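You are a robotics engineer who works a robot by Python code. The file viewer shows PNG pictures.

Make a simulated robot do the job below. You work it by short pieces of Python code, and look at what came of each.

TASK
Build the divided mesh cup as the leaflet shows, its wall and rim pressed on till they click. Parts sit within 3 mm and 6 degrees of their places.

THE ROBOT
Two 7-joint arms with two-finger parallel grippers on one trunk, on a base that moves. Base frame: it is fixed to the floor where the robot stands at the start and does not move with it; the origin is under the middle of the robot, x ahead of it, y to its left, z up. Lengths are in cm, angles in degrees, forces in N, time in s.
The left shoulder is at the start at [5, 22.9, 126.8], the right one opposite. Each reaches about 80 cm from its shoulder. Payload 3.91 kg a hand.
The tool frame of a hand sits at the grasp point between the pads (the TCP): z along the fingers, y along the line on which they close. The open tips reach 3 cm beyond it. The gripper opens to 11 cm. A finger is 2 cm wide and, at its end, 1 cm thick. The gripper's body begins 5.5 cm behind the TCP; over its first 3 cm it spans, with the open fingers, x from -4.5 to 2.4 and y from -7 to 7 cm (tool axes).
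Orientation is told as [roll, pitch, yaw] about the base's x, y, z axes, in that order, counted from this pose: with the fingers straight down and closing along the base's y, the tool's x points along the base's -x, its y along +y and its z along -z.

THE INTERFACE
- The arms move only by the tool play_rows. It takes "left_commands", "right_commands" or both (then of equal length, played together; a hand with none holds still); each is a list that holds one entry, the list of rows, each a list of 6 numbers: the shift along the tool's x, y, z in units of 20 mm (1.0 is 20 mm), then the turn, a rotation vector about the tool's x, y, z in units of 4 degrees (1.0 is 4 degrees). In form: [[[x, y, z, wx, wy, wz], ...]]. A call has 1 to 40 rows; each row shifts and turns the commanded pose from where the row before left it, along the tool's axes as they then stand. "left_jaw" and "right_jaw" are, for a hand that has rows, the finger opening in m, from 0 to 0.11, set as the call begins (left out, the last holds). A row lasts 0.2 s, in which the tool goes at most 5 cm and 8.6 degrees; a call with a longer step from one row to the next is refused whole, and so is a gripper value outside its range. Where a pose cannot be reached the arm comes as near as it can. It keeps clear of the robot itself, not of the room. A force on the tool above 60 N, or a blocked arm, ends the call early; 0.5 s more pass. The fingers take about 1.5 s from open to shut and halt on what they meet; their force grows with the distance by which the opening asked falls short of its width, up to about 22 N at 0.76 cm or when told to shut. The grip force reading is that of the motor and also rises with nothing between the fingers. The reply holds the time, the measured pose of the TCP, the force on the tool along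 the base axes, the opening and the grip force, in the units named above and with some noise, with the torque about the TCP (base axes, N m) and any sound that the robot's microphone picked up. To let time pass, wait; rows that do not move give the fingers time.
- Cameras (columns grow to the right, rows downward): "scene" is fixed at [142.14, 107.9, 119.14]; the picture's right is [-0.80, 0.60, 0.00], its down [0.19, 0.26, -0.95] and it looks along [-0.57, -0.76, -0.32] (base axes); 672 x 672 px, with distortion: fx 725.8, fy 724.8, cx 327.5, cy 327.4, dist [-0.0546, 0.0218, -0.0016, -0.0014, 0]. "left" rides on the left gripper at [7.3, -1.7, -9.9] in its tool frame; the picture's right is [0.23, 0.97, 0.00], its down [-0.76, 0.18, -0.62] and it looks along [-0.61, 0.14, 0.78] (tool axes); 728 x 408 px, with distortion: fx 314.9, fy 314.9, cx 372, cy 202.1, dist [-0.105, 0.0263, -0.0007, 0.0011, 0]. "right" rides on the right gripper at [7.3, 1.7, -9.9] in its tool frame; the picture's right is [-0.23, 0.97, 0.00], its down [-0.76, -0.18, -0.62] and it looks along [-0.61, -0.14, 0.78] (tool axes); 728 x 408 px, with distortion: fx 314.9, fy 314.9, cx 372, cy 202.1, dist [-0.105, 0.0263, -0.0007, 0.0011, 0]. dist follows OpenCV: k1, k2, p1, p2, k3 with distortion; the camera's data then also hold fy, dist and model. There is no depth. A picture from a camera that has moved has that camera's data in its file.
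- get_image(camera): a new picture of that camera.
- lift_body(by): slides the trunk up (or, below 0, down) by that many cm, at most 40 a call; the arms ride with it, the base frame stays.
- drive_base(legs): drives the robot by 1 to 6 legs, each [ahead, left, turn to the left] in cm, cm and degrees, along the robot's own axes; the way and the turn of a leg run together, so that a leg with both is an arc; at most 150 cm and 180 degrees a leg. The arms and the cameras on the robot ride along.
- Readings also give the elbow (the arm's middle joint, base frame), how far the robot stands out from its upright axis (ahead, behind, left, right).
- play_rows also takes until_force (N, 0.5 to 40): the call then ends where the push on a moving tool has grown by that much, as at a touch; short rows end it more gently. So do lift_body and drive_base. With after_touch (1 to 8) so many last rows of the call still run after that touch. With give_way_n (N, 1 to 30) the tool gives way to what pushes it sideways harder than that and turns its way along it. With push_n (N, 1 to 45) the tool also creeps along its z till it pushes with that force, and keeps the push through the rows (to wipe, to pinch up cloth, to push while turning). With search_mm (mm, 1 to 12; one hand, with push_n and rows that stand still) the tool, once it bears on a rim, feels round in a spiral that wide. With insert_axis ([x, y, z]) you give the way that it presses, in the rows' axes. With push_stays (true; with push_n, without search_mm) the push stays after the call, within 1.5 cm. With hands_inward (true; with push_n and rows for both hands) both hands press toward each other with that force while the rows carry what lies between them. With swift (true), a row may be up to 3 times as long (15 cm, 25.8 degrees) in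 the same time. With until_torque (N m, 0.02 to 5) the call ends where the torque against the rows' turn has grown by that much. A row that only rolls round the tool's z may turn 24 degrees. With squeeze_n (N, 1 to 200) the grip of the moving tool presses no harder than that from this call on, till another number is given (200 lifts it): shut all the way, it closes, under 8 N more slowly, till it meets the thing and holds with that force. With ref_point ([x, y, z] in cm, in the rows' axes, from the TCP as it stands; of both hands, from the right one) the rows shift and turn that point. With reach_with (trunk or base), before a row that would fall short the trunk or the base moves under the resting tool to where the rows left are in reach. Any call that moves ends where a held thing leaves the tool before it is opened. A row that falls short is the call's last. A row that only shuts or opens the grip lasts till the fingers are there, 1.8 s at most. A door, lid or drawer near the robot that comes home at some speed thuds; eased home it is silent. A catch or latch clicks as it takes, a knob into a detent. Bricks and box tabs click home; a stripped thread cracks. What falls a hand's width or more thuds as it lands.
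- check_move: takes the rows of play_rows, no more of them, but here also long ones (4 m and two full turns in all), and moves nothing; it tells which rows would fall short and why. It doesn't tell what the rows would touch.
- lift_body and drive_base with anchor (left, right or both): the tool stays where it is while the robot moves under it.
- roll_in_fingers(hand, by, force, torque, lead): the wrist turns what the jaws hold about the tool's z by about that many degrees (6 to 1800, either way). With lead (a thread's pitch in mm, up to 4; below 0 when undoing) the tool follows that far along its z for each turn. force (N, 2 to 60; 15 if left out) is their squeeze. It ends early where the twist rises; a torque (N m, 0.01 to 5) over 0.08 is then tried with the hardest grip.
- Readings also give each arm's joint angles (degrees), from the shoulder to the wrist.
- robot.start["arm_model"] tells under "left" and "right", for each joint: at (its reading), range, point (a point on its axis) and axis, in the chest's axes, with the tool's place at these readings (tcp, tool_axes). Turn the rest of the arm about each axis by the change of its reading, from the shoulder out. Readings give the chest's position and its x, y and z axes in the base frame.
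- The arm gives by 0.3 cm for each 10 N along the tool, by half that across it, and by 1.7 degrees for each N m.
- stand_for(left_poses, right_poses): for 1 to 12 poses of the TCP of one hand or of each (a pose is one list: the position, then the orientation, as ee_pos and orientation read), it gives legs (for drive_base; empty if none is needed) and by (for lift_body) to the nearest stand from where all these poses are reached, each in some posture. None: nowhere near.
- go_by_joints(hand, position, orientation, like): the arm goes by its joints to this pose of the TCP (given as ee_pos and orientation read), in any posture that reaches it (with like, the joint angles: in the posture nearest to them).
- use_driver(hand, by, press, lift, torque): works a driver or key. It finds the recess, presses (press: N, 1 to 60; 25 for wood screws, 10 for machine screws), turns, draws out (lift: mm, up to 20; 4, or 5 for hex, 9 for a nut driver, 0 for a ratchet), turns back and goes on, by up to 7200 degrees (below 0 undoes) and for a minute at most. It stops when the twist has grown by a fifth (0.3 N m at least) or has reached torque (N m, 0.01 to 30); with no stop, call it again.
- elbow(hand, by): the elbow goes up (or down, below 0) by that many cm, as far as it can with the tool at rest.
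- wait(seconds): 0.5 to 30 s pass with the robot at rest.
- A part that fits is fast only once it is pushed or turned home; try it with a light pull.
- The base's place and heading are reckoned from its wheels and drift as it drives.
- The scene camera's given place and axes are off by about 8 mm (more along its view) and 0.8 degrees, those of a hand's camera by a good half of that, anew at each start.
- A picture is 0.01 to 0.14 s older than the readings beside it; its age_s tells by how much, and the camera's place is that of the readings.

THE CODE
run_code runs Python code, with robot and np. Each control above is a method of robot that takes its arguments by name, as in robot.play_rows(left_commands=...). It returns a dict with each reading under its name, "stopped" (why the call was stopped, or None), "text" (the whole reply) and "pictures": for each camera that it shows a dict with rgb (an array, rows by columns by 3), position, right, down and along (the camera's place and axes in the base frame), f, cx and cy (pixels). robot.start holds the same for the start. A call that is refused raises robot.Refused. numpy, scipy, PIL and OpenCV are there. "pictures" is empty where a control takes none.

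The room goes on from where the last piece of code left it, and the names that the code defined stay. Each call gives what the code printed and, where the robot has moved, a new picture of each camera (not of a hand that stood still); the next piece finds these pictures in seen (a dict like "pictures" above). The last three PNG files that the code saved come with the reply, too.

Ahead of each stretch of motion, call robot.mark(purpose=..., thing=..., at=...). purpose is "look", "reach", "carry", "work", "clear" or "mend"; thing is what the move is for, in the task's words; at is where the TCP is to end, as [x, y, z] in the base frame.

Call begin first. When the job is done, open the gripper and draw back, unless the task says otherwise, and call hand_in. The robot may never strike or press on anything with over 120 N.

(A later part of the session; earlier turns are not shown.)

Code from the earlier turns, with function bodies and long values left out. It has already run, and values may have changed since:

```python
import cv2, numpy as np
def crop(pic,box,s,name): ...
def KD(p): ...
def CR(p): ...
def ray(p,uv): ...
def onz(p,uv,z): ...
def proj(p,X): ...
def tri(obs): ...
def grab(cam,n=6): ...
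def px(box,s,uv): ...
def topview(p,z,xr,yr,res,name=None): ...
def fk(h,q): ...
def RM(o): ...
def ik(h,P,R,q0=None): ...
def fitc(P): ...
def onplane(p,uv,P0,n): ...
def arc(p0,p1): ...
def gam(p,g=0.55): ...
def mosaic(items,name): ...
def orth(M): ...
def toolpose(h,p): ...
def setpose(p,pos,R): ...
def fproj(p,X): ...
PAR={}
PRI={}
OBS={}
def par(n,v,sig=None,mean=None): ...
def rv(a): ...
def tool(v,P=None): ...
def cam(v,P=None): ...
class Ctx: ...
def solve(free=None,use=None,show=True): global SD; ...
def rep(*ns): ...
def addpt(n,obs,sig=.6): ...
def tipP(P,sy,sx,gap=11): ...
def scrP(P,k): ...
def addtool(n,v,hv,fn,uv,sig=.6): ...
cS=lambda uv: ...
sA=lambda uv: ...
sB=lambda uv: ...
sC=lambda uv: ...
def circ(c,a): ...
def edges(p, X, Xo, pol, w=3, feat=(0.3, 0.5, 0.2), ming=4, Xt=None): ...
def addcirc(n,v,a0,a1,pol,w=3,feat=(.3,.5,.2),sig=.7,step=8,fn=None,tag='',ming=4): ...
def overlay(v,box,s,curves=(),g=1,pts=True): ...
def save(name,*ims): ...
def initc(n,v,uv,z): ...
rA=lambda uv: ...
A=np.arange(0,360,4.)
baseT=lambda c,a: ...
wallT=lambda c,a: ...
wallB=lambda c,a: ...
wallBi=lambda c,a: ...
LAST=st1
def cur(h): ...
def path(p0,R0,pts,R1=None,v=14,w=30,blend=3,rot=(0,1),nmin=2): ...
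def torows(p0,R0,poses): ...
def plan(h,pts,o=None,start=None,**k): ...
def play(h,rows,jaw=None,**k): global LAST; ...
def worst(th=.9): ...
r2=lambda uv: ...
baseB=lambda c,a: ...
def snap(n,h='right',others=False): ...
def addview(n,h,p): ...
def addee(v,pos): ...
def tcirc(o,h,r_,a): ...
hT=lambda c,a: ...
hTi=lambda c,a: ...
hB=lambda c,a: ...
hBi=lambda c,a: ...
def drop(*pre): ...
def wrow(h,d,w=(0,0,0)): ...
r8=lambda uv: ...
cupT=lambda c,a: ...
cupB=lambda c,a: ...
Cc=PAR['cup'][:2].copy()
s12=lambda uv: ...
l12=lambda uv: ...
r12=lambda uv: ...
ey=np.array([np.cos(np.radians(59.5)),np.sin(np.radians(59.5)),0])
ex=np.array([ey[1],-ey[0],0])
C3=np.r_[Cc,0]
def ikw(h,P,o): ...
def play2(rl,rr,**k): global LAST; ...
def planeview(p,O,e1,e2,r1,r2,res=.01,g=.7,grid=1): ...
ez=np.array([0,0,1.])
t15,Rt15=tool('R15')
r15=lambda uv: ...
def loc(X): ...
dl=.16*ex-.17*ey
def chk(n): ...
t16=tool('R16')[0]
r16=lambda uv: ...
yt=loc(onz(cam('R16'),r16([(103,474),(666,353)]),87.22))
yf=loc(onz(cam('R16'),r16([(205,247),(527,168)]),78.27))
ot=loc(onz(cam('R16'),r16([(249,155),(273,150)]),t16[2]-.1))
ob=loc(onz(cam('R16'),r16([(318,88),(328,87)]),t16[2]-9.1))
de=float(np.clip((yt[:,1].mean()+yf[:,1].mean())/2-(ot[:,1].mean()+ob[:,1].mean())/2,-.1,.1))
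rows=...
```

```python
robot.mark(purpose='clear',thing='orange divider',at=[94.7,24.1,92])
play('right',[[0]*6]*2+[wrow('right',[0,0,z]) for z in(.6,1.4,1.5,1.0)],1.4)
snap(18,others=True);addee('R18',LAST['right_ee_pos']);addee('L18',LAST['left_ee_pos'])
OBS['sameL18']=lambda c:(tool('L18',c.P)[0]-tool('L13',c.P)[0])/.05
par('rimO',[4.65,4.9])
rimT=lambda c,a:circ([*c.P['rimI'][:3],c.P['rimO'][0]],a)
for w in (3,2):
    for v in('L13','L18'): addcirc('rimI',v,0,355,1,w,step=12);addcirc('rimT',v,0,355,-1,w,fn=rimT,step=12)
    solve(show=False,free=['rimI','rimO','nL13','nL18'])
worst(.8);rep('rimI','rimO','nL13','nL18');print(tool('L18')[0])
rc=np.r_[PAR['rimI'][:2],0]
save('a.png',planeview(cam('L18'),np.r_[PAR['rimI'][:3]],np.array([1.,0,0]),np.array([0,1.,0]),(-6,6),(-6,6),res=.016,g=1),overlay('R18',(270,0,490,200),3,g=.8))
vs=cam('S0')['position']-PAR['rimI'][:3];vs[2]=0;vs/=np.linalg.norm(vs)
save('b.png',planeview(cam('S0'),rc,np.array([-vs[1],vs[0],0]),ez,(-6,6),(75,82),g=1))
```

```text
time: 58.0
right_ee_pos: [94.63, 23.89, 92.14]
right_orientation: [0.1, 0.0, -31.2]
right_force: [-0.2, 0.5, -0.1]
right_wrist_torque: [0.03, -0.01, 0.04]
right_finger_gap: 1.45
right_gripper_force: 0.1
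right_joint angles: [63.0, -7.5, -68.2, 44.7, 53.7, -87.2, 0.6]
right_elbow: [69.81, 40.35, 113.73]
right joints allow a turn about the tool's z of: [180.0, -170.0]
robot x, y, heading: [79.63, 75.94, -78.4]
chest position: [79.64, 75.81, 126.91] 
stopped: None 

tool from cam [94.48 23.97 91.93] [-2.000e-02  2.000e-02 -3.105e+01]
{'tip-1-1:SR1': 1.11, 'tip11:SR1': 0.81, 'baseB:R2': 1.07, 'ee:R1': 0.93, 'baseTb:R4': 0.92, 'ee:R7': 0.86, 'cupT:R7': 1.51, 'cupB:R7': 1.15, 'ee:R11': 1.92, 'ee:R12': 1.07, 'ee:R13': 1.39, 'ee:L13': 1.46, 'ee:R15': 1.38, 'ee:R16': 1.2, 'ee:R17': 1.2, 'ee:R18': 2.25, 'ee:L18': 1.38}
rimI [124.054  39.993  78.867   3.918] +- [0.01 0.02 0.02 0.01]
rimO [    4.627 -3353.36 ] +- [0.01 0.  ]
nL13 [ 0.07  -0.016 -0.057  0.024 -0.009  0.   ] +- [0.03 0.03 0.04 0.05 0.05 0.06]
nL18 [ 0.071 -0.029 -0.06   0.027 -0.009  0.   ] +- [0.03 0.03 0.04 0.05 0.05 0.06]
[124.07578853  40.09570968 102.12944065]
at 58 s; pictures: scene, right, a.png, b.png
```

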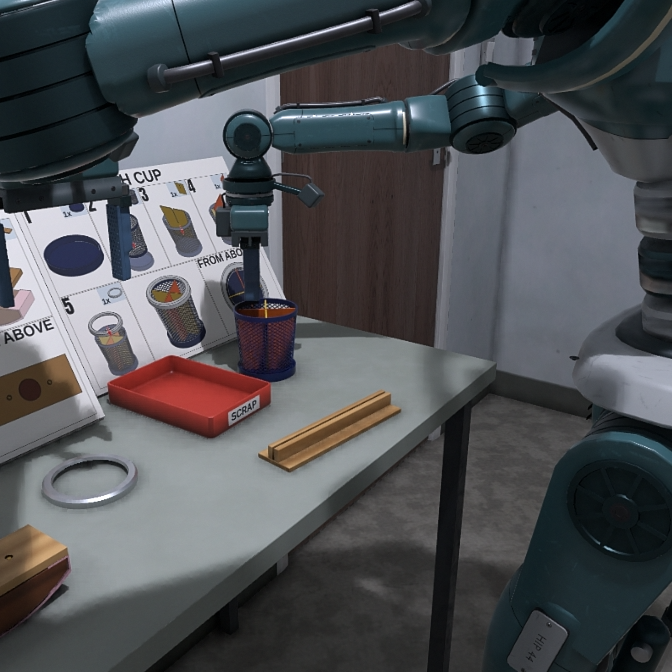

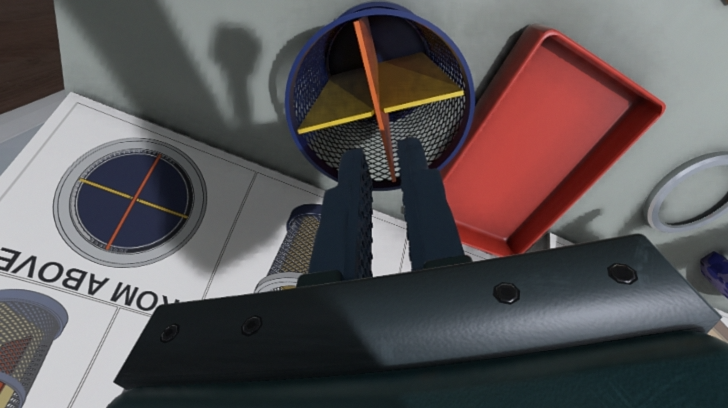

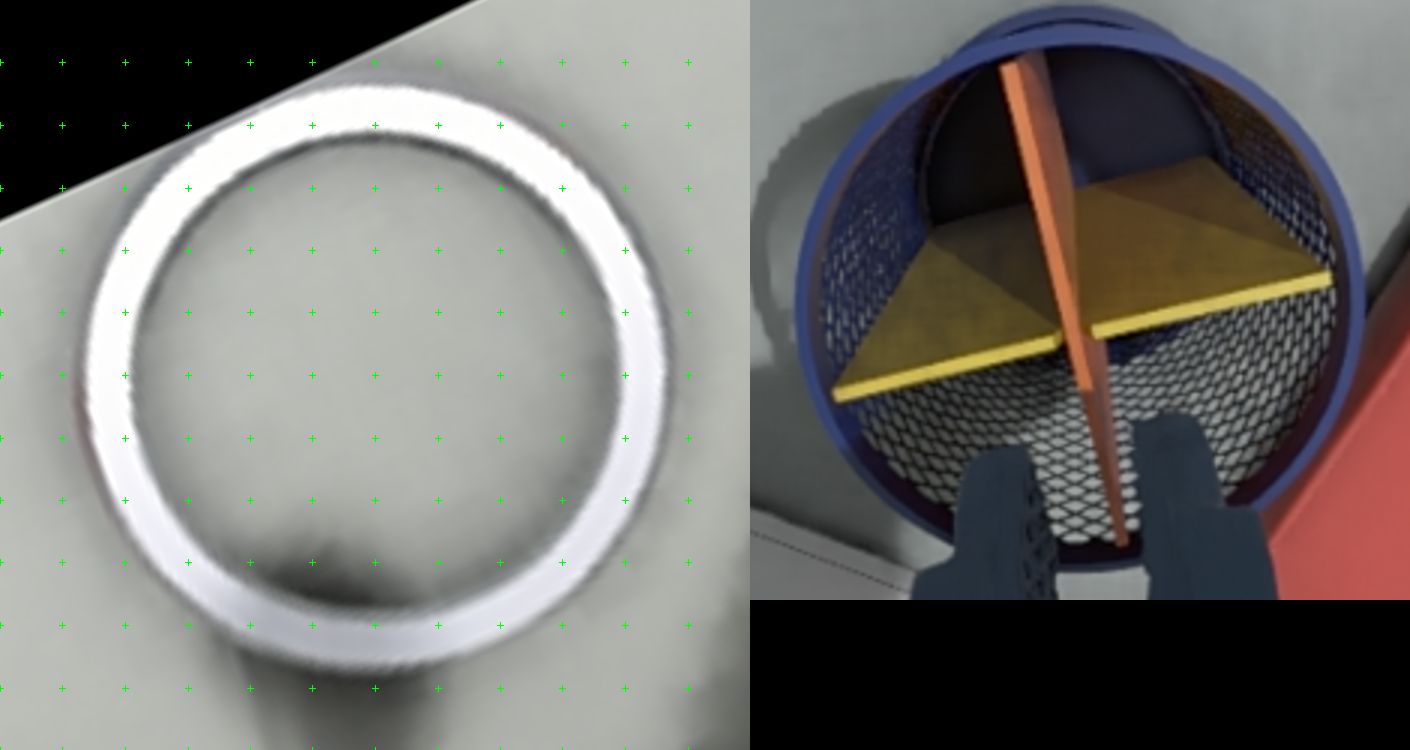

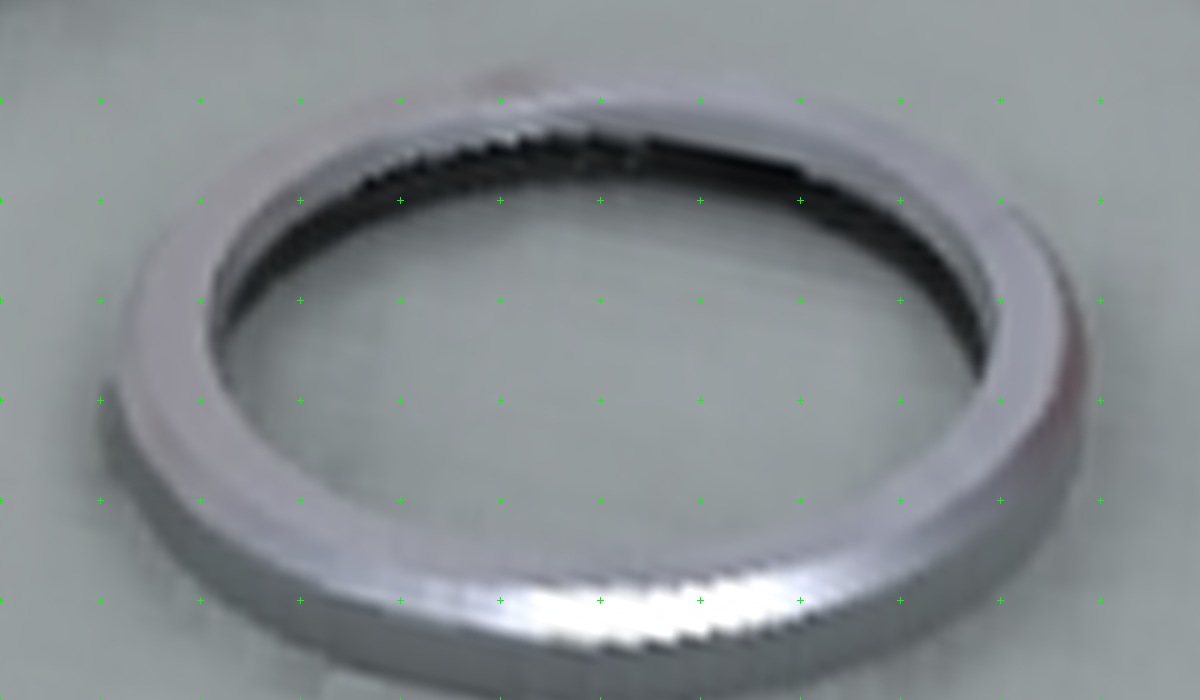

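```python
par('rimO',PAR['rimO'][:1])
Rm=PAR['rimI'][:2].copy()
robot.mark(purpose='reach',thing='rim',at=[*map(float,Rm),80.95])
rl=plan('left',[[*Rm,83.2]],[0,0,-78.4],start=(np.array([124.08,40.06,102.12]),RM([0,0,-78.4])),v=11)+[[0]*6]
rr=plan('right',[[90,26.5,97.5],[77,33,99]],[0,0,-31],v=12,blend=6)
n=max(len(rl),len(rr));rl+=[[0]*6]*(n-len(rl));rr+=[[0]*6]*(n-len(rr))
ck=robot.check_move(right_commands=[rr],left_commands=[rl])['text'];print(n,ck)
if 'every row' in ck:
    play2(rl,rr)
    snap(19,'left',others=True);addee('R19',LAST['right_ee_pos']);addee('L19',LAST['left_ee_pos'])
    for w in (4,2):
        addcirc('rimI','L19',0,355,1,w,step=12);addcirc('rimT','L19',0,355,-1,w,fn=rimT,step=12)
        solve(show=False,free=['rimI','rimO','nL19','nL13','nL18'])
    rep('rimI','nL19');print(tool('L19')[0])
    save('a.png',overlay('L19',(200,40,540,260),3.6,[circ(PAR['rimI'],A)]))
```

```text
11 every row is in reach
time: 60.7
left_ee_pos: [123.97, 40.08, 83.14]
left_orientation: [0.0, 0.0, -78.4]
left_force: [0.1, 0.0, 0.5]
left_wrist_torque: [-0.03, 0.03, 0.02]
left_finger_gap: 10.99
left_gripper_force: 0.1
left_joint angles: [38.0, 54.2, -60.6, 84.1, -117.0, 72.6, -153.6]
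left_elbow: [129.47, 67.97, 112.23]
right_ee_pos: [77.13, 33.3, 98.98]
right_orientation: [0.2, 0.0, -31.1]
right_force: [-0.2, -0.1, -0.7]
right_wrist_torque: [-0.01, -0.02, 0.01]
right_finger_gap: 1.45
right_gripper_force: 0.0
right_joint angles: [55.6, 31.7, -65.2, 108.2, 63.7, -102.8, 19.9]
right_elbow: [48.72, 40.87, 112.11]
left joints allow a turn about the tool's z of: [20.0, -350.0]
right joints allow a turn about the tool's z of: [160.0, -200.0]
trunk travel left (down, up): [-48.9, 1.4]
robot x, y, heading: [79.63, 75.94, -78.4]
stands out: [48.6, 29.5, 53.9, 44.4]
chest position: [79.66, 75.81, 126.9]
chest axes: [[0.2029, -0.9792, 0.0], [0.9792, 0.2029, -0.0001], [0.0001, 0.0, 1.0]] None
tool from cam [123.93  40.09  83.22] [-1.000e-02  4.000e-02 -7.837e+01]
rimI [124.053  39.999  78.877   3.923] +- [0.01 0.02 0.02 0.01]
nL19 [ 0.005 -0.018 -0.071  0.008  0.001 -0.   ] +- [0.02 0.02 0.03 0.06 0.06 0.06]
[123.93777401  40.07194621  83.14391151]
at 61 s; pictures: scene, right, left, a.png
```

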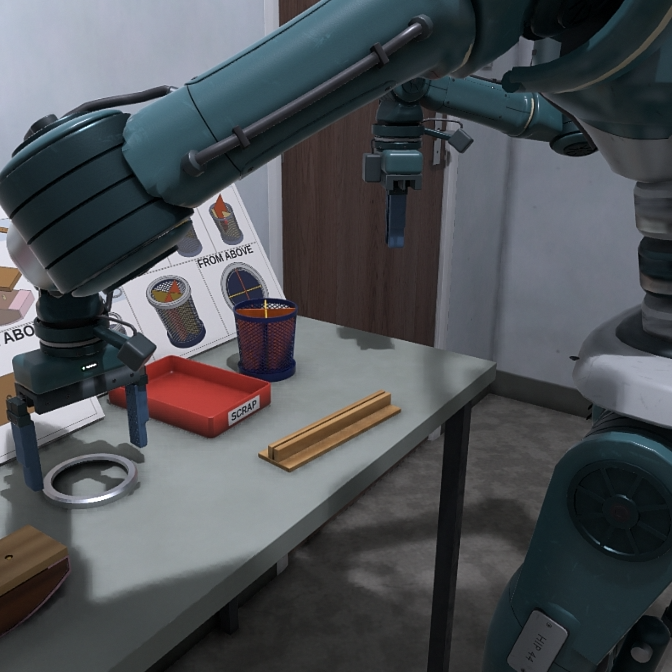

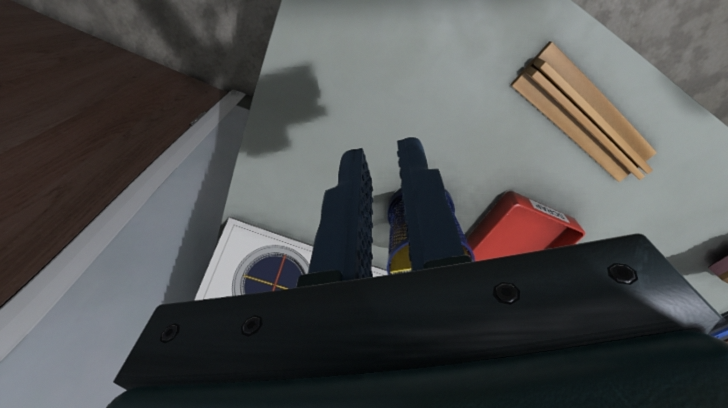

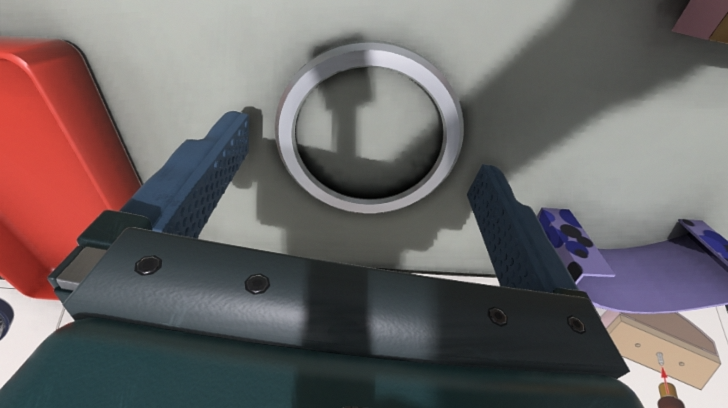

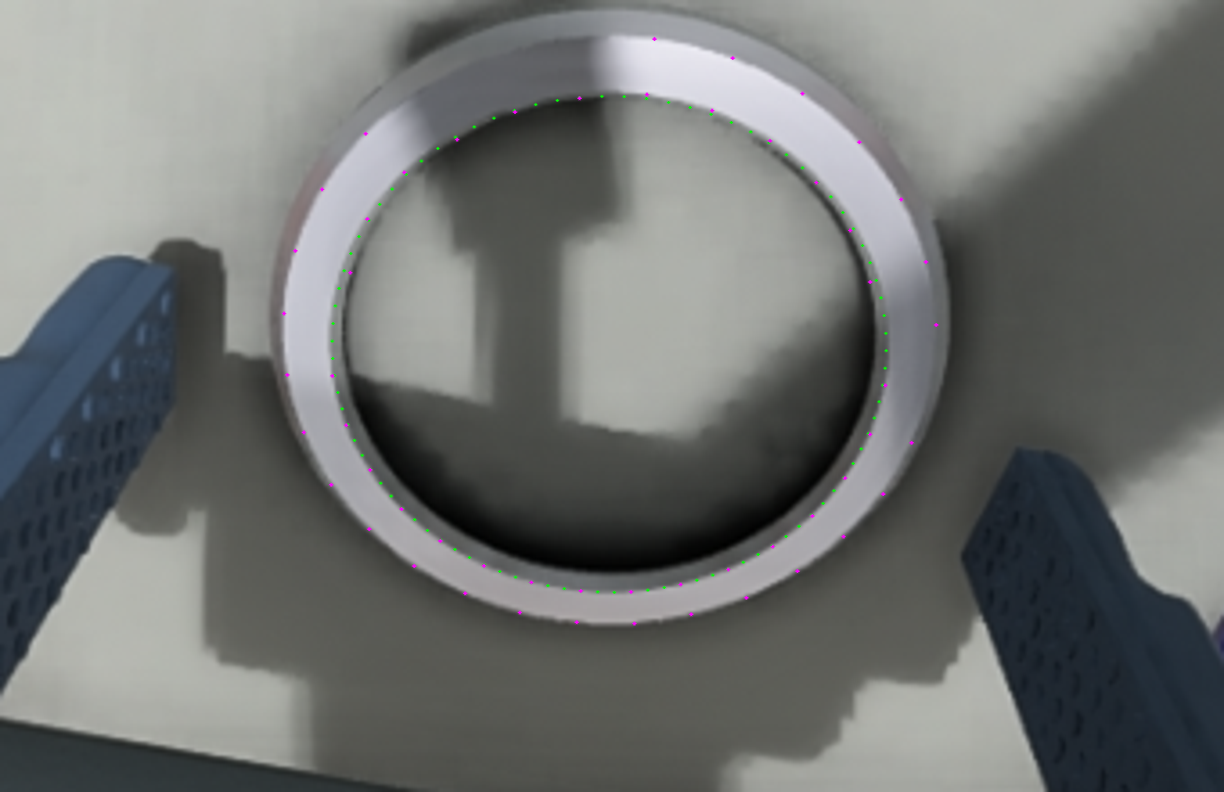

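```python
rows=[wrow('left',[.055,-.035,-.45])]*2+[wrow('left',[0,0,-.45])]*2+[wrow('left',[0,0,-.2])]*2
play('left',rows,until_force=4)
play('left',[[0]*6]*2,8.7)
snap(20,'left');addee('L20',LAST['left_ee_pos'])
save('a.png',overlay('L20',(190,40,560,270),3.4,[circ(PAR['rimI'],A)]));save('b.png',overlay('S20',(10,420,170,530),7,g=.8))
```

```text
time: 62.1
left_ee_pos: [124.19, 39.89, 80.99]
left_orientation: [0.0, 0.0, -78.4]
left_force: [-1.7, 1.5, 1.1]
left_wrist_torque: [0.05, -0.06, 0.01]
left_finger_gap: 10.99
left_gripper_force: 0.1
left_joint angles: [37.3, 51.9, -61.4, 79.8, -117.7, 70.0, -155.3]
left_elbow: [128.91, 67.31, 110.92]
left joints allow a turn about the tool's z of: [20.0, -350.0]
robot x, y, heading: [79.63, 75.94, -78.4]
chest position: [79.64, 75.82, 126.9] 
stopped: None 

time: 63.3
left_ee_pos: [124.2, 39.87, 80.99]
left_orientation: [0.0, 0.0, -78.4]
left_force: [0.7, 0.0, 2.3]
left_mean force: [0.35, 0.29, 2.61]
left_wrist_torque: [-0.02, 0.08, -0.01]
left_finger_gap: 9.43
left_gripper_force: 22.1
left_joint angles: [37.3, 51.9, -61.4, 79.7, -117.7, 69.9, -155.3]
left_elbow: [128.63, 67.34, 110.96]
left joints allow a turn about the tool's z of: [20.0, -350.0]
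robot x, y, heading: [79.63, 75.94, -78.4]
chest position: [79.63, 75.83, 126.9] 
stopped: None 

tool from cam [124.17  39.85  80.82] [ 1.000e-02  1.000e-02 -7.833e+01]
at 63 s; pictures: scene, left, a.png, b.png
```

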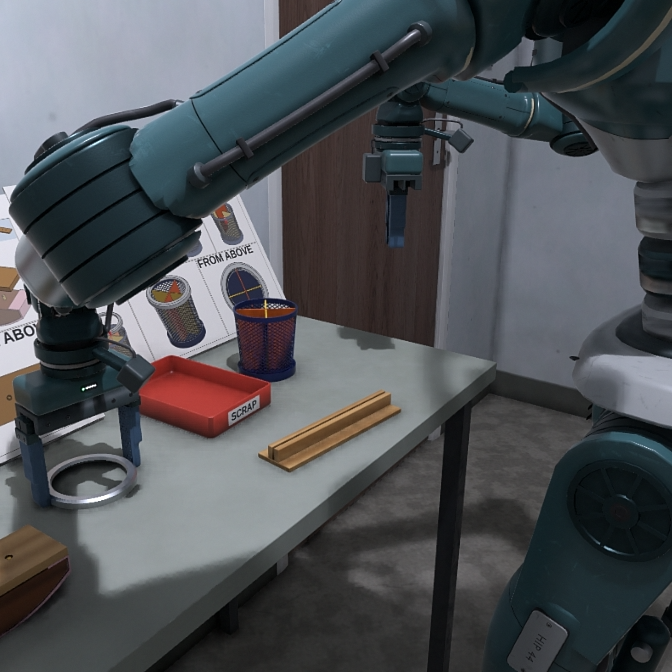

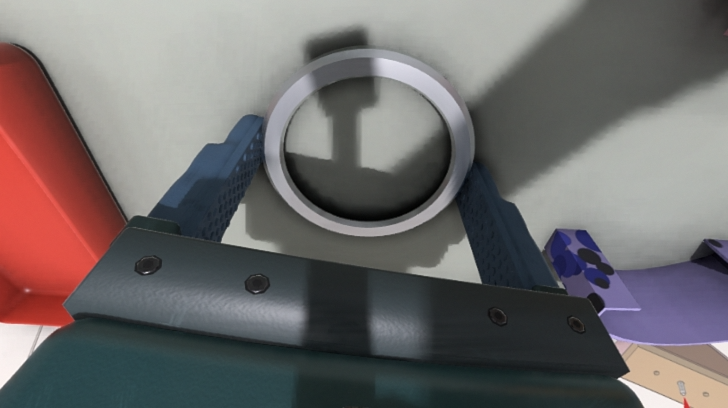

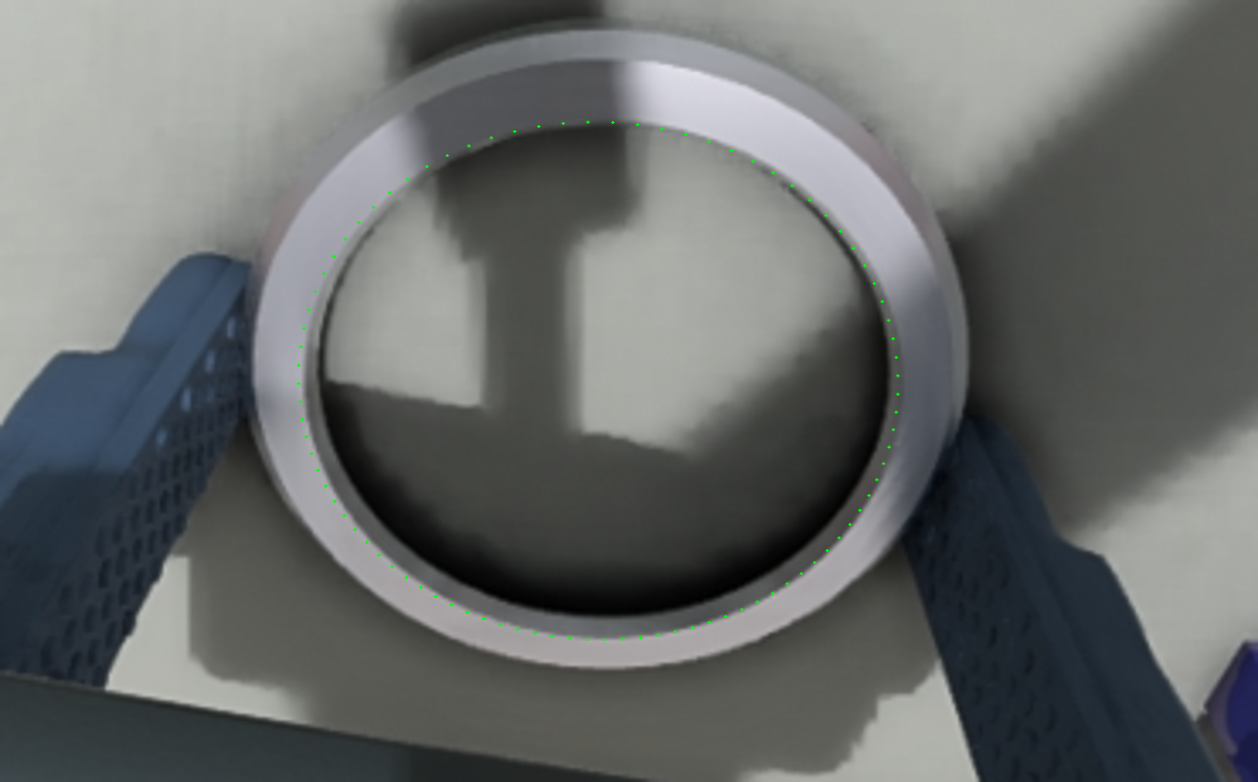

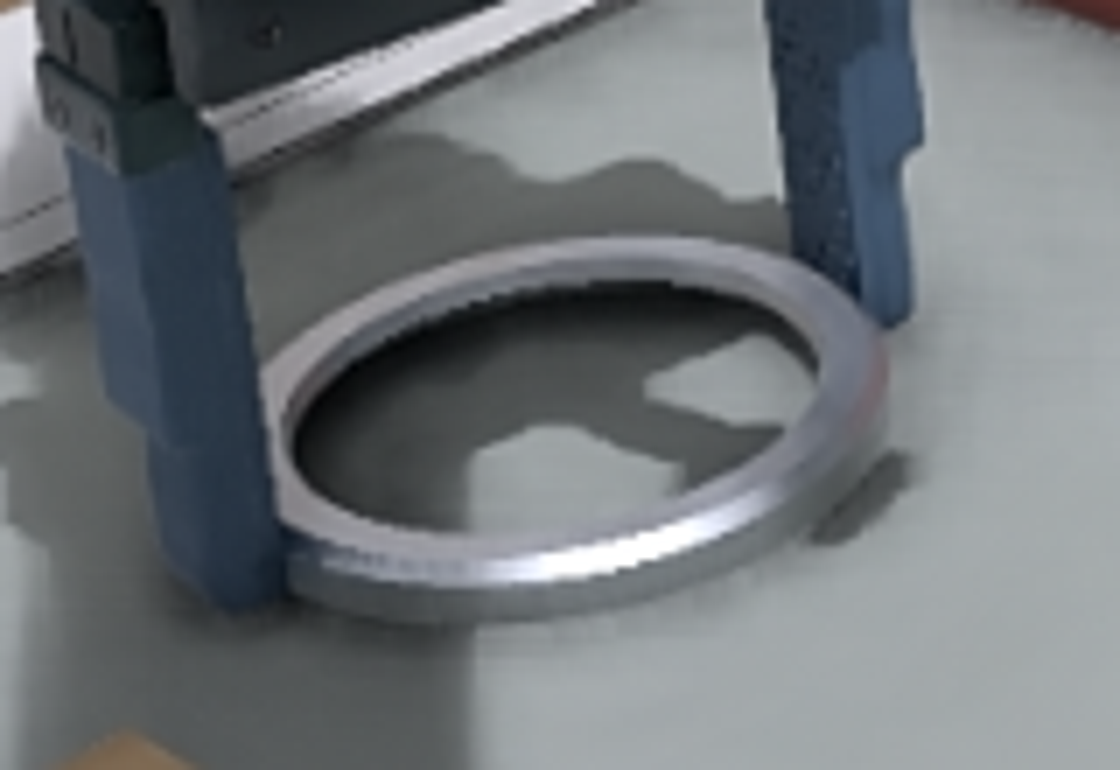

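```python
RL=RM([0,0,-78.4]);p0=np.array([124.18,39.87,80.92])
tg=np.r_[Cc,91.15]-RL@[.15,0,0]
poses=path(p0,RL,[p0+[0,0,9],[*tg[:2],95],tg],RL,v=13,blend=[7,3.2])
for p,R in poses: print(p.round(1),round(np.linalg.norm(p[:2]-tg[:2]),1),end='|')
rows=torows(p0,RL,poses)
ck=robot.check_move(left_commands=[rows+[[0,0,.8,0,0,0]]])['text'];print(ck)
if 'every row' in ck:
    robot.mark(purpose='carry',thing='rim',at=[float(tg[0]),float(tg[1]),89.9])
    play('left',rows+[[0]*6])
    snap(21,'left',others=True);addee('L21',LAST['left_ee_pos'])
    c=Ctx(PAR);cs=[f(c,A) for f in(cupT,cupB)]
    save('a.png',overlay('L21',(240,10,500,260),4.5,cs,g=.8));save('b.png',overlay('S21',(205,250,330,395),7,cs,g=.8))
```

```text
[124.2  39.9  81.9] 34.3|[124.1  39.8  84.1] 34.2|[123.6  39.6  86.7] 33.6|[122.2  38.9  88.9] 32.1|[120.2  37.9  90.3] 29.8|[117.8  36.8  91. ] 27.2|[115.5  35.6  91.4] 24.6|[113.1  34.5  91.7] 22.0|[110.7  33.3  92.1] 19.3|[108.3  32.2  92.5] 16.7|[105.9  31.   92.9] 14.0|[103.5  29.9  93.3] 11.4|[101.2  28.7  93.7] 8.7|[98.8 27.6 94.1] 6.1|[96.4 26.4 94.5] 3.4|[94.1 25.3 94.1] 0.8|[93.3 24.9 92.1] 0.0|[93.3 24.9 91.2] 0.0|every row is in reach
time: 67.4
left_ee_pos: [93.31, 24.83, 91.13]
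left_orientation: [0.0, -0.1, -78.4]
left_force: [-1.0, -0.1, 0.2]
left_wrist_torque: [0.01, -0.02, -0.04]
left_finger_gap: 9.43
left_gripper_force: 21.7
left_joint angles: [58.6, 6.8, -67.7, 62.6, -125.6, 89.9, -130.5]
left_elbow: [110.27, 49.48, 111.41]
left joints allow a turn about the tool's z of: [40.0, -320.0]
robot x, y, heading: [79.63, 75.94, -78.4]
chest position: [79.65, 75.82, 126.92] 
stopped: None 

tool from cam [93.44 25.15 91.13] [ 1.000e-02  2.000e-02 -7.841e+01]
at 67 s; pictures: scene, left, a.png, b.png
```

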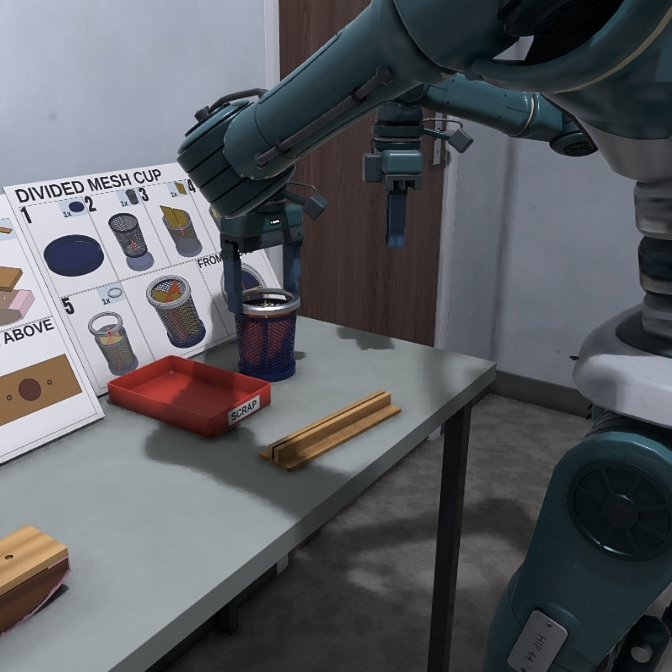

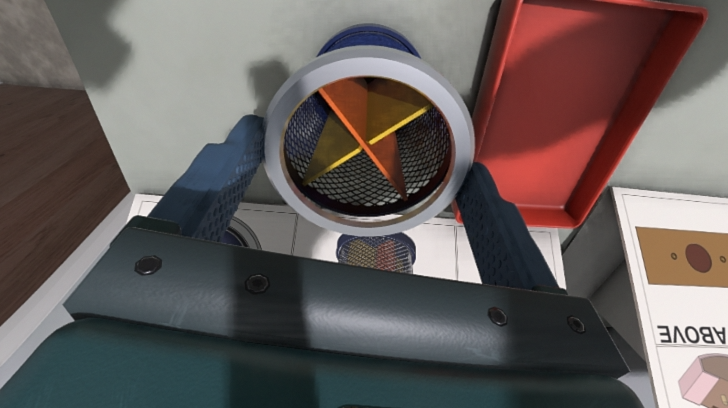

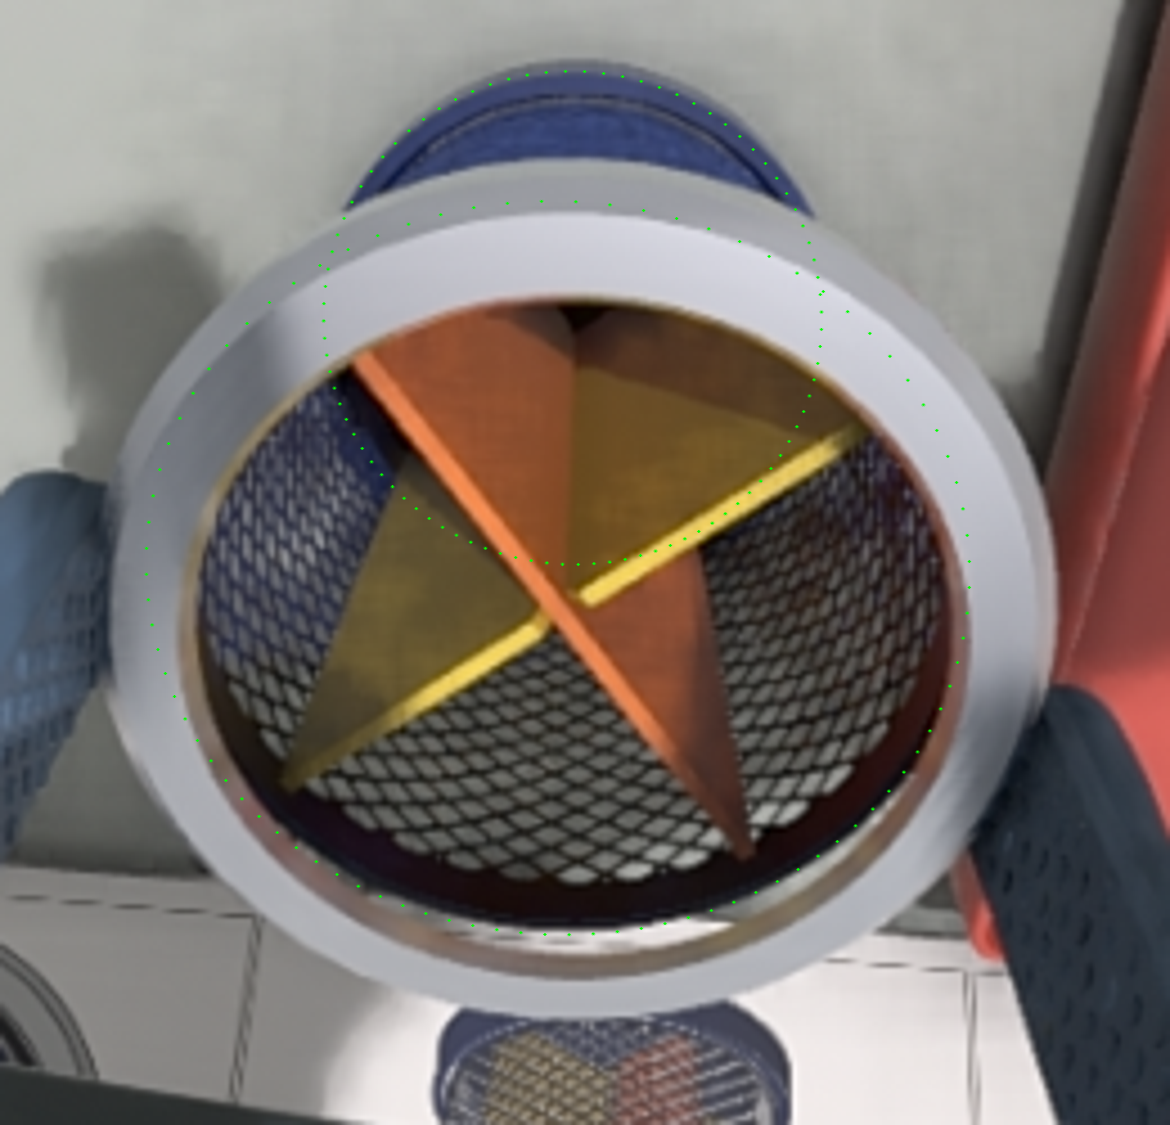

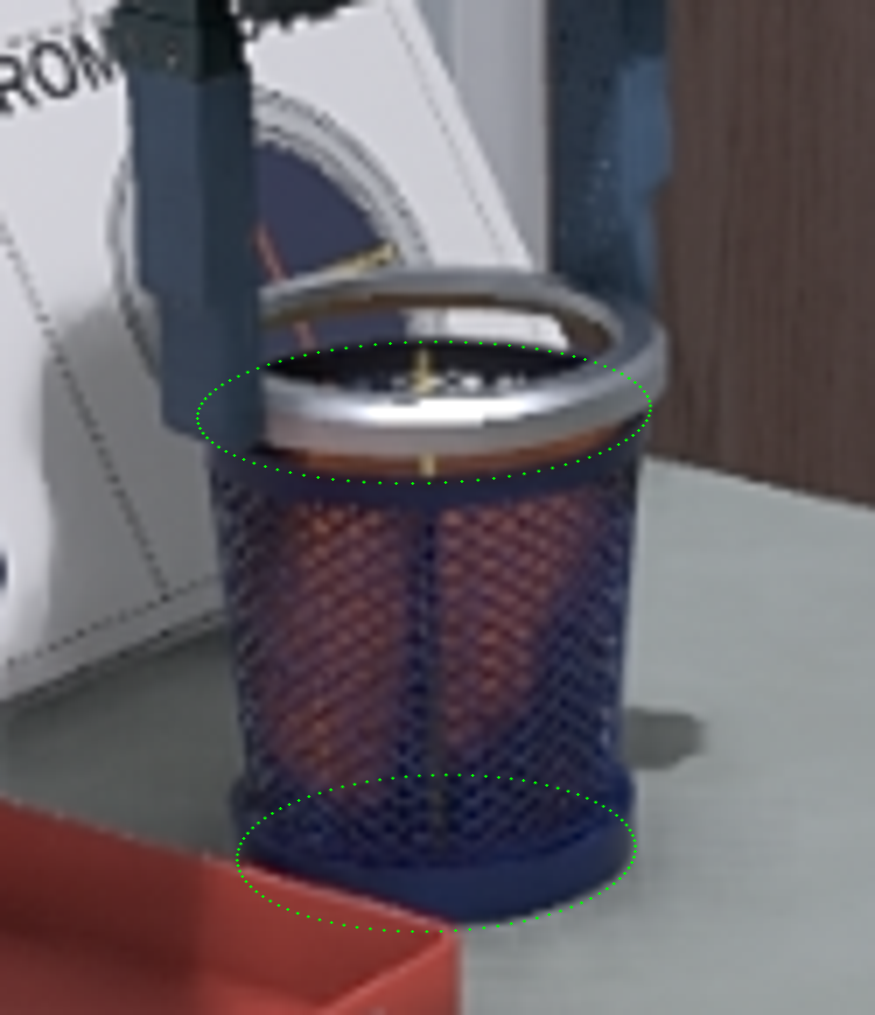

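```python
PRI['nL21']=(np.zeros(6),np.array([.12]*3+[.06]*3));PAR['nL21'][:2]=[-.08,-.17]
t21=tool('L21')[0];par('hr',[*(t21+RL@[.15,0,2.05]),0,0],[1,1,1,1,1])
hrI=lambda c,a:tcirc(c.P['hr'],0,c.P['rimI'][3],a);hrT=lambda c,a:tcirc(c.P['hr'],0,c.P['rimO'][0],a)
l21=lambda uv:px((240,10),4.5,uv)
addpt('lf1',[('L21',(135.5,193.5))],1.5);addpt('lf2',[('L21',(611,186))],1.5)
for w in(3,1.6):
    addcirc('hrI','L21',0,355,1,w,fn=hrI,step=12,feat=(0,.3,.7));addcirc('hrT','L21',0,355,-1,w,fn=hrT,step=12)
    addcirc('cupT','L21',-105,-65,1,w,fn=cupT,step=4);addcirc('cupB','L21',65,135,1,w,fn=cupB,step=6)
    solve(free=['nL21','hr'],use=[k for k in OBS if k.endswith('L21')],show=w<2)
rep('hr','nL21');print(tool('L21')[0],Cc)
print('cross',onz(cam('L21'),l21((565,613)),87.25))
o=onz(cam('L21'),l21([(362,358),(744,856),(286,785),(862,430)]),87.25);print(o.round(2))
print('angles',np.degrees(np.arctan2(*(o[1]-o[0])[1::-1])),np.degrees(np.arctan2(*(o[3]-o[2])[1::-1])))
c=Ctx(PAR);cs=[f(c,A) for f in(cupT,cupB,hrI)]
save('a.png',overlay('L21',(240,10,500,260),4.5,cs,g=.8));save('b.png',overlay('S21',(220,275,315,335),12,[cs[2],tcirc(PAR['hr'],-.9,4.82,A)],g=.8))
```

```text
{'ee:L21': 1.7, 'lf1:L21': 0.8, 'lf2:L21': 0.7, 'hrI:L21': 0.7, 'hrT:L21': 0.7, 'cupT:L21': 0.6, 'cupB:L21': 0.4}
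hr [ 9.3407e+01  2.5110e+01  8.9003e+01 -2.3300e-01 -3.2000e-02] +- [0.03 0.02 0.04 0.3  0.3 ]
nL21 [-0.017 -0.173 -0.093 -0.011 -0.014 -0.011] +- [0.03 0.02 0.03 0.06 0.06 0.06]
[93.42554781 24.97329437 91.03512555] [93.29094084 25.05302868]
cross [93.3075192  25.01563855 87.25      ]
[[90.31 26.78 87.25]
 [96.75 22.84 87.25]
 [91.21 21.45 87.25]
 [95.17 28.23 87.25]]
angles -31.467767382127107 59.682752490415
at 67 s; pictures: a.png, b.png
```

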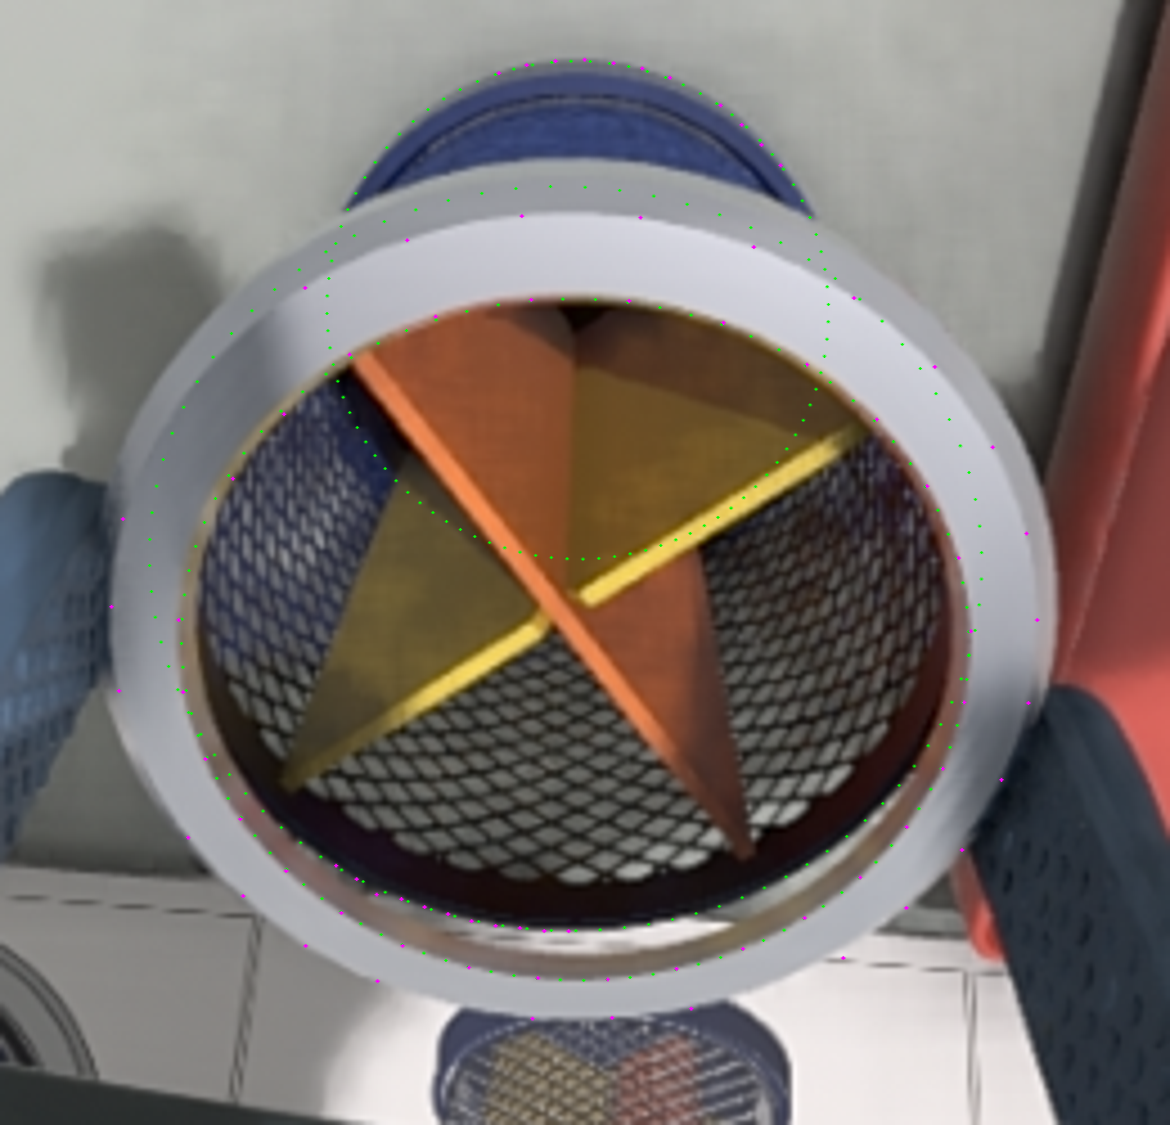

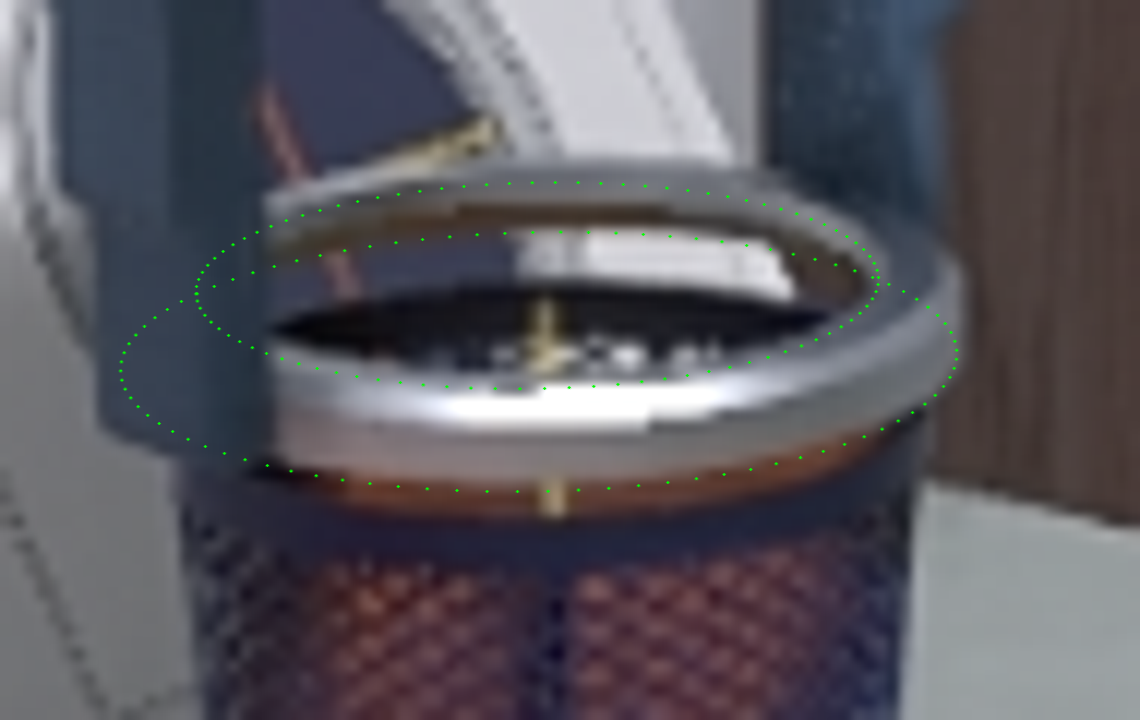

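```python
robot.mark(purpose='work',thing='rim',at=[93.3,24.9,89.85])
rows=[wrow('left',[-.04,-.035,-.1]),wrow('left',[-.03,-.025,-.15])]+[wrow('left',[0,0,-.15])]*9
play('left',rows,until_force=12)
snap(22,'left');addee('L22',LAST['left_ee_pos'])
save('a.png',overlay('L22',(240,10,500,260),3,g=.8),overlay('S22',(215,260,320,395),5.5,g=.8))
```

```text
time: 69.9
left_ee_pos: [93.21, 24.55, 90.0]
left_orientation: [0.1, 0.0, -78.4]
left_force: [0.8, 1.5, 8.8]
left_wrist_torque: [0.11, -0.04, 0.01]
left_finger_gap: 9.43
left_gripper_force: 21.9
left_joint angles: [58.2, 5.8, -68.4, 59.8, -125.9, 88.0, -131.5]
left_elbow: [109.96, 49.29, 111.32]
left joints allow a turn about the tool's z of: [40.0, -320.0]
robot x, y, heading: [79.63, 75.95, -78.4]
chest position: [79.66, 75.84, 126.93]
heard: snap 
stopped: None 

tool from cam [93.26 24.84 89.91] [ 1.000e-02 -1.000e-02 -7.824e+01]
at 70 s; pictures: scene, left, a.png
```

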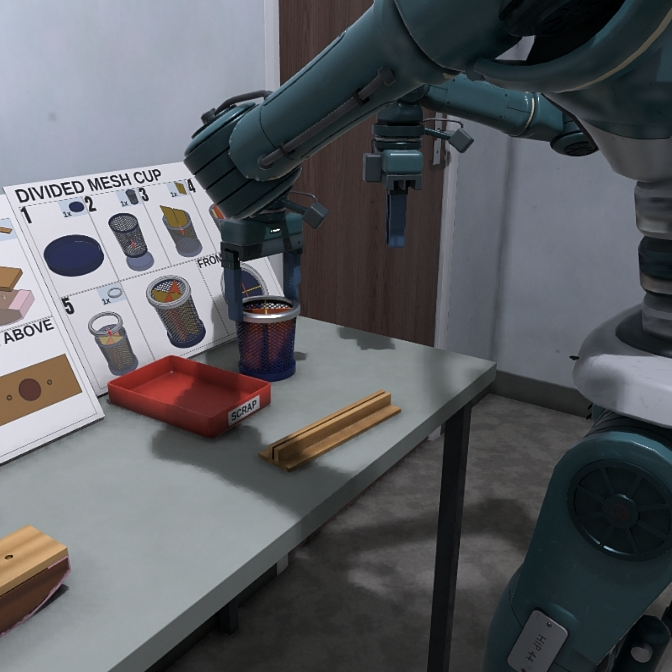

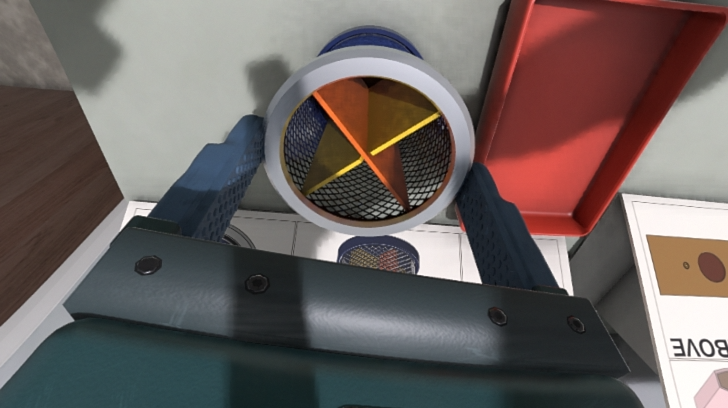

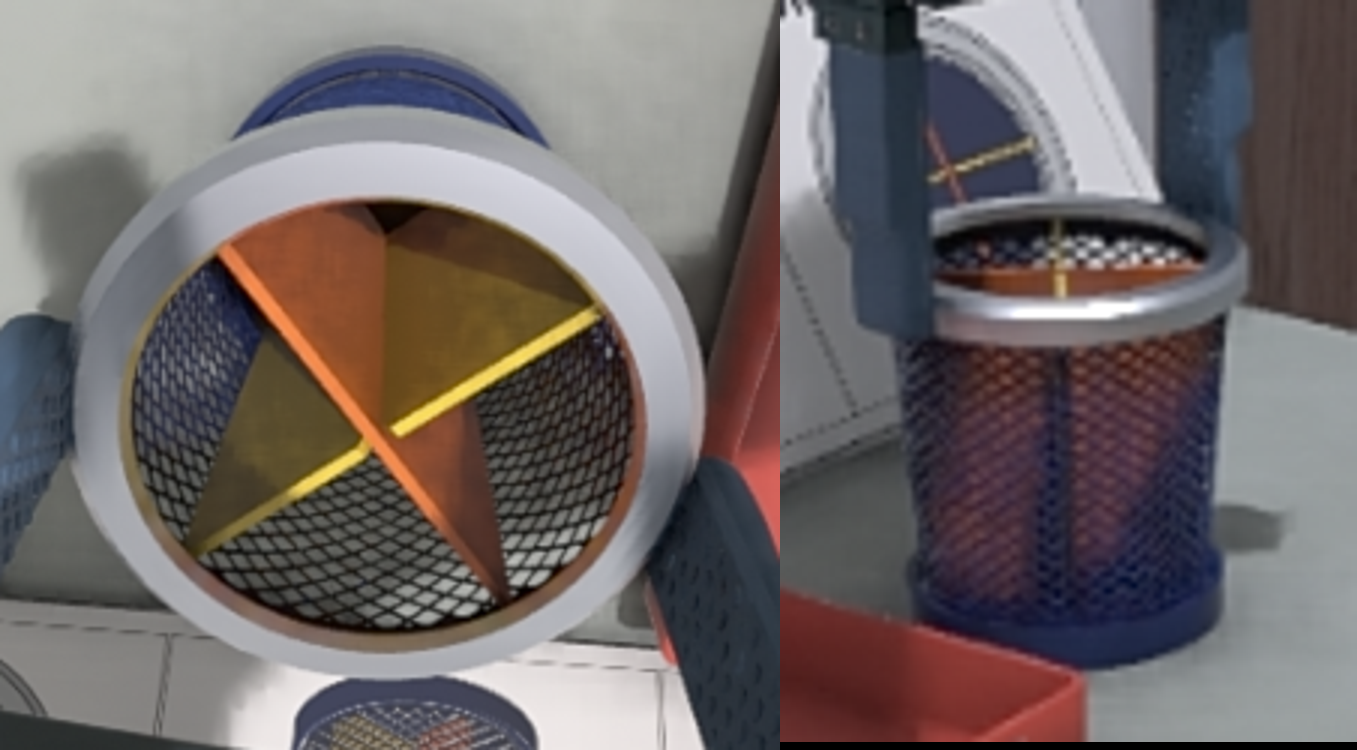

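```python
robot.mark(purpose='work',thing='rim',at=[93.25,24.8,90.5])
play('left',[wrow('left',[0,0,.28])]*3)
snap(23,'left')
c=Ctx(PAR);cs=[cupB(c,A)]
save('a.png',overlay('S22',(215,260,320,395),6,cs,g=.8),overlay('S23',(215,260,320,395),6,cs,g=.8))
```

```text
time: 70.8
left_ee_pos: [93.26, 24.71, 90.36]
left_orientation: [0.0, 0.0, -78.4]
left_force: [-0.5, 0.2, -0.8]
left_wrist_torque: [-0.01, -0.01, 0.0]
left_finger_gap: 9.43
left_gripper_force: 22.0
left_joint angles: [58.4, 6.1, -68.4, 60.8, -125.6, 88.6, -131.0]
left_elbow: [109.76, 49.48, 110.99]
left joints allow a turn about the tool's z of: [40.0, -320.0]
robot x, y, heading: [79.63, 75.94, -78.4]
chest position: [79.74, 75.8, 126.87] 
stopped: None 

tool from cam [93.18 24.85 90.33] [-1.000e-01  2.000e-02 -7.828e+01]
at 71 s; pictures: scene, left, a.png
```

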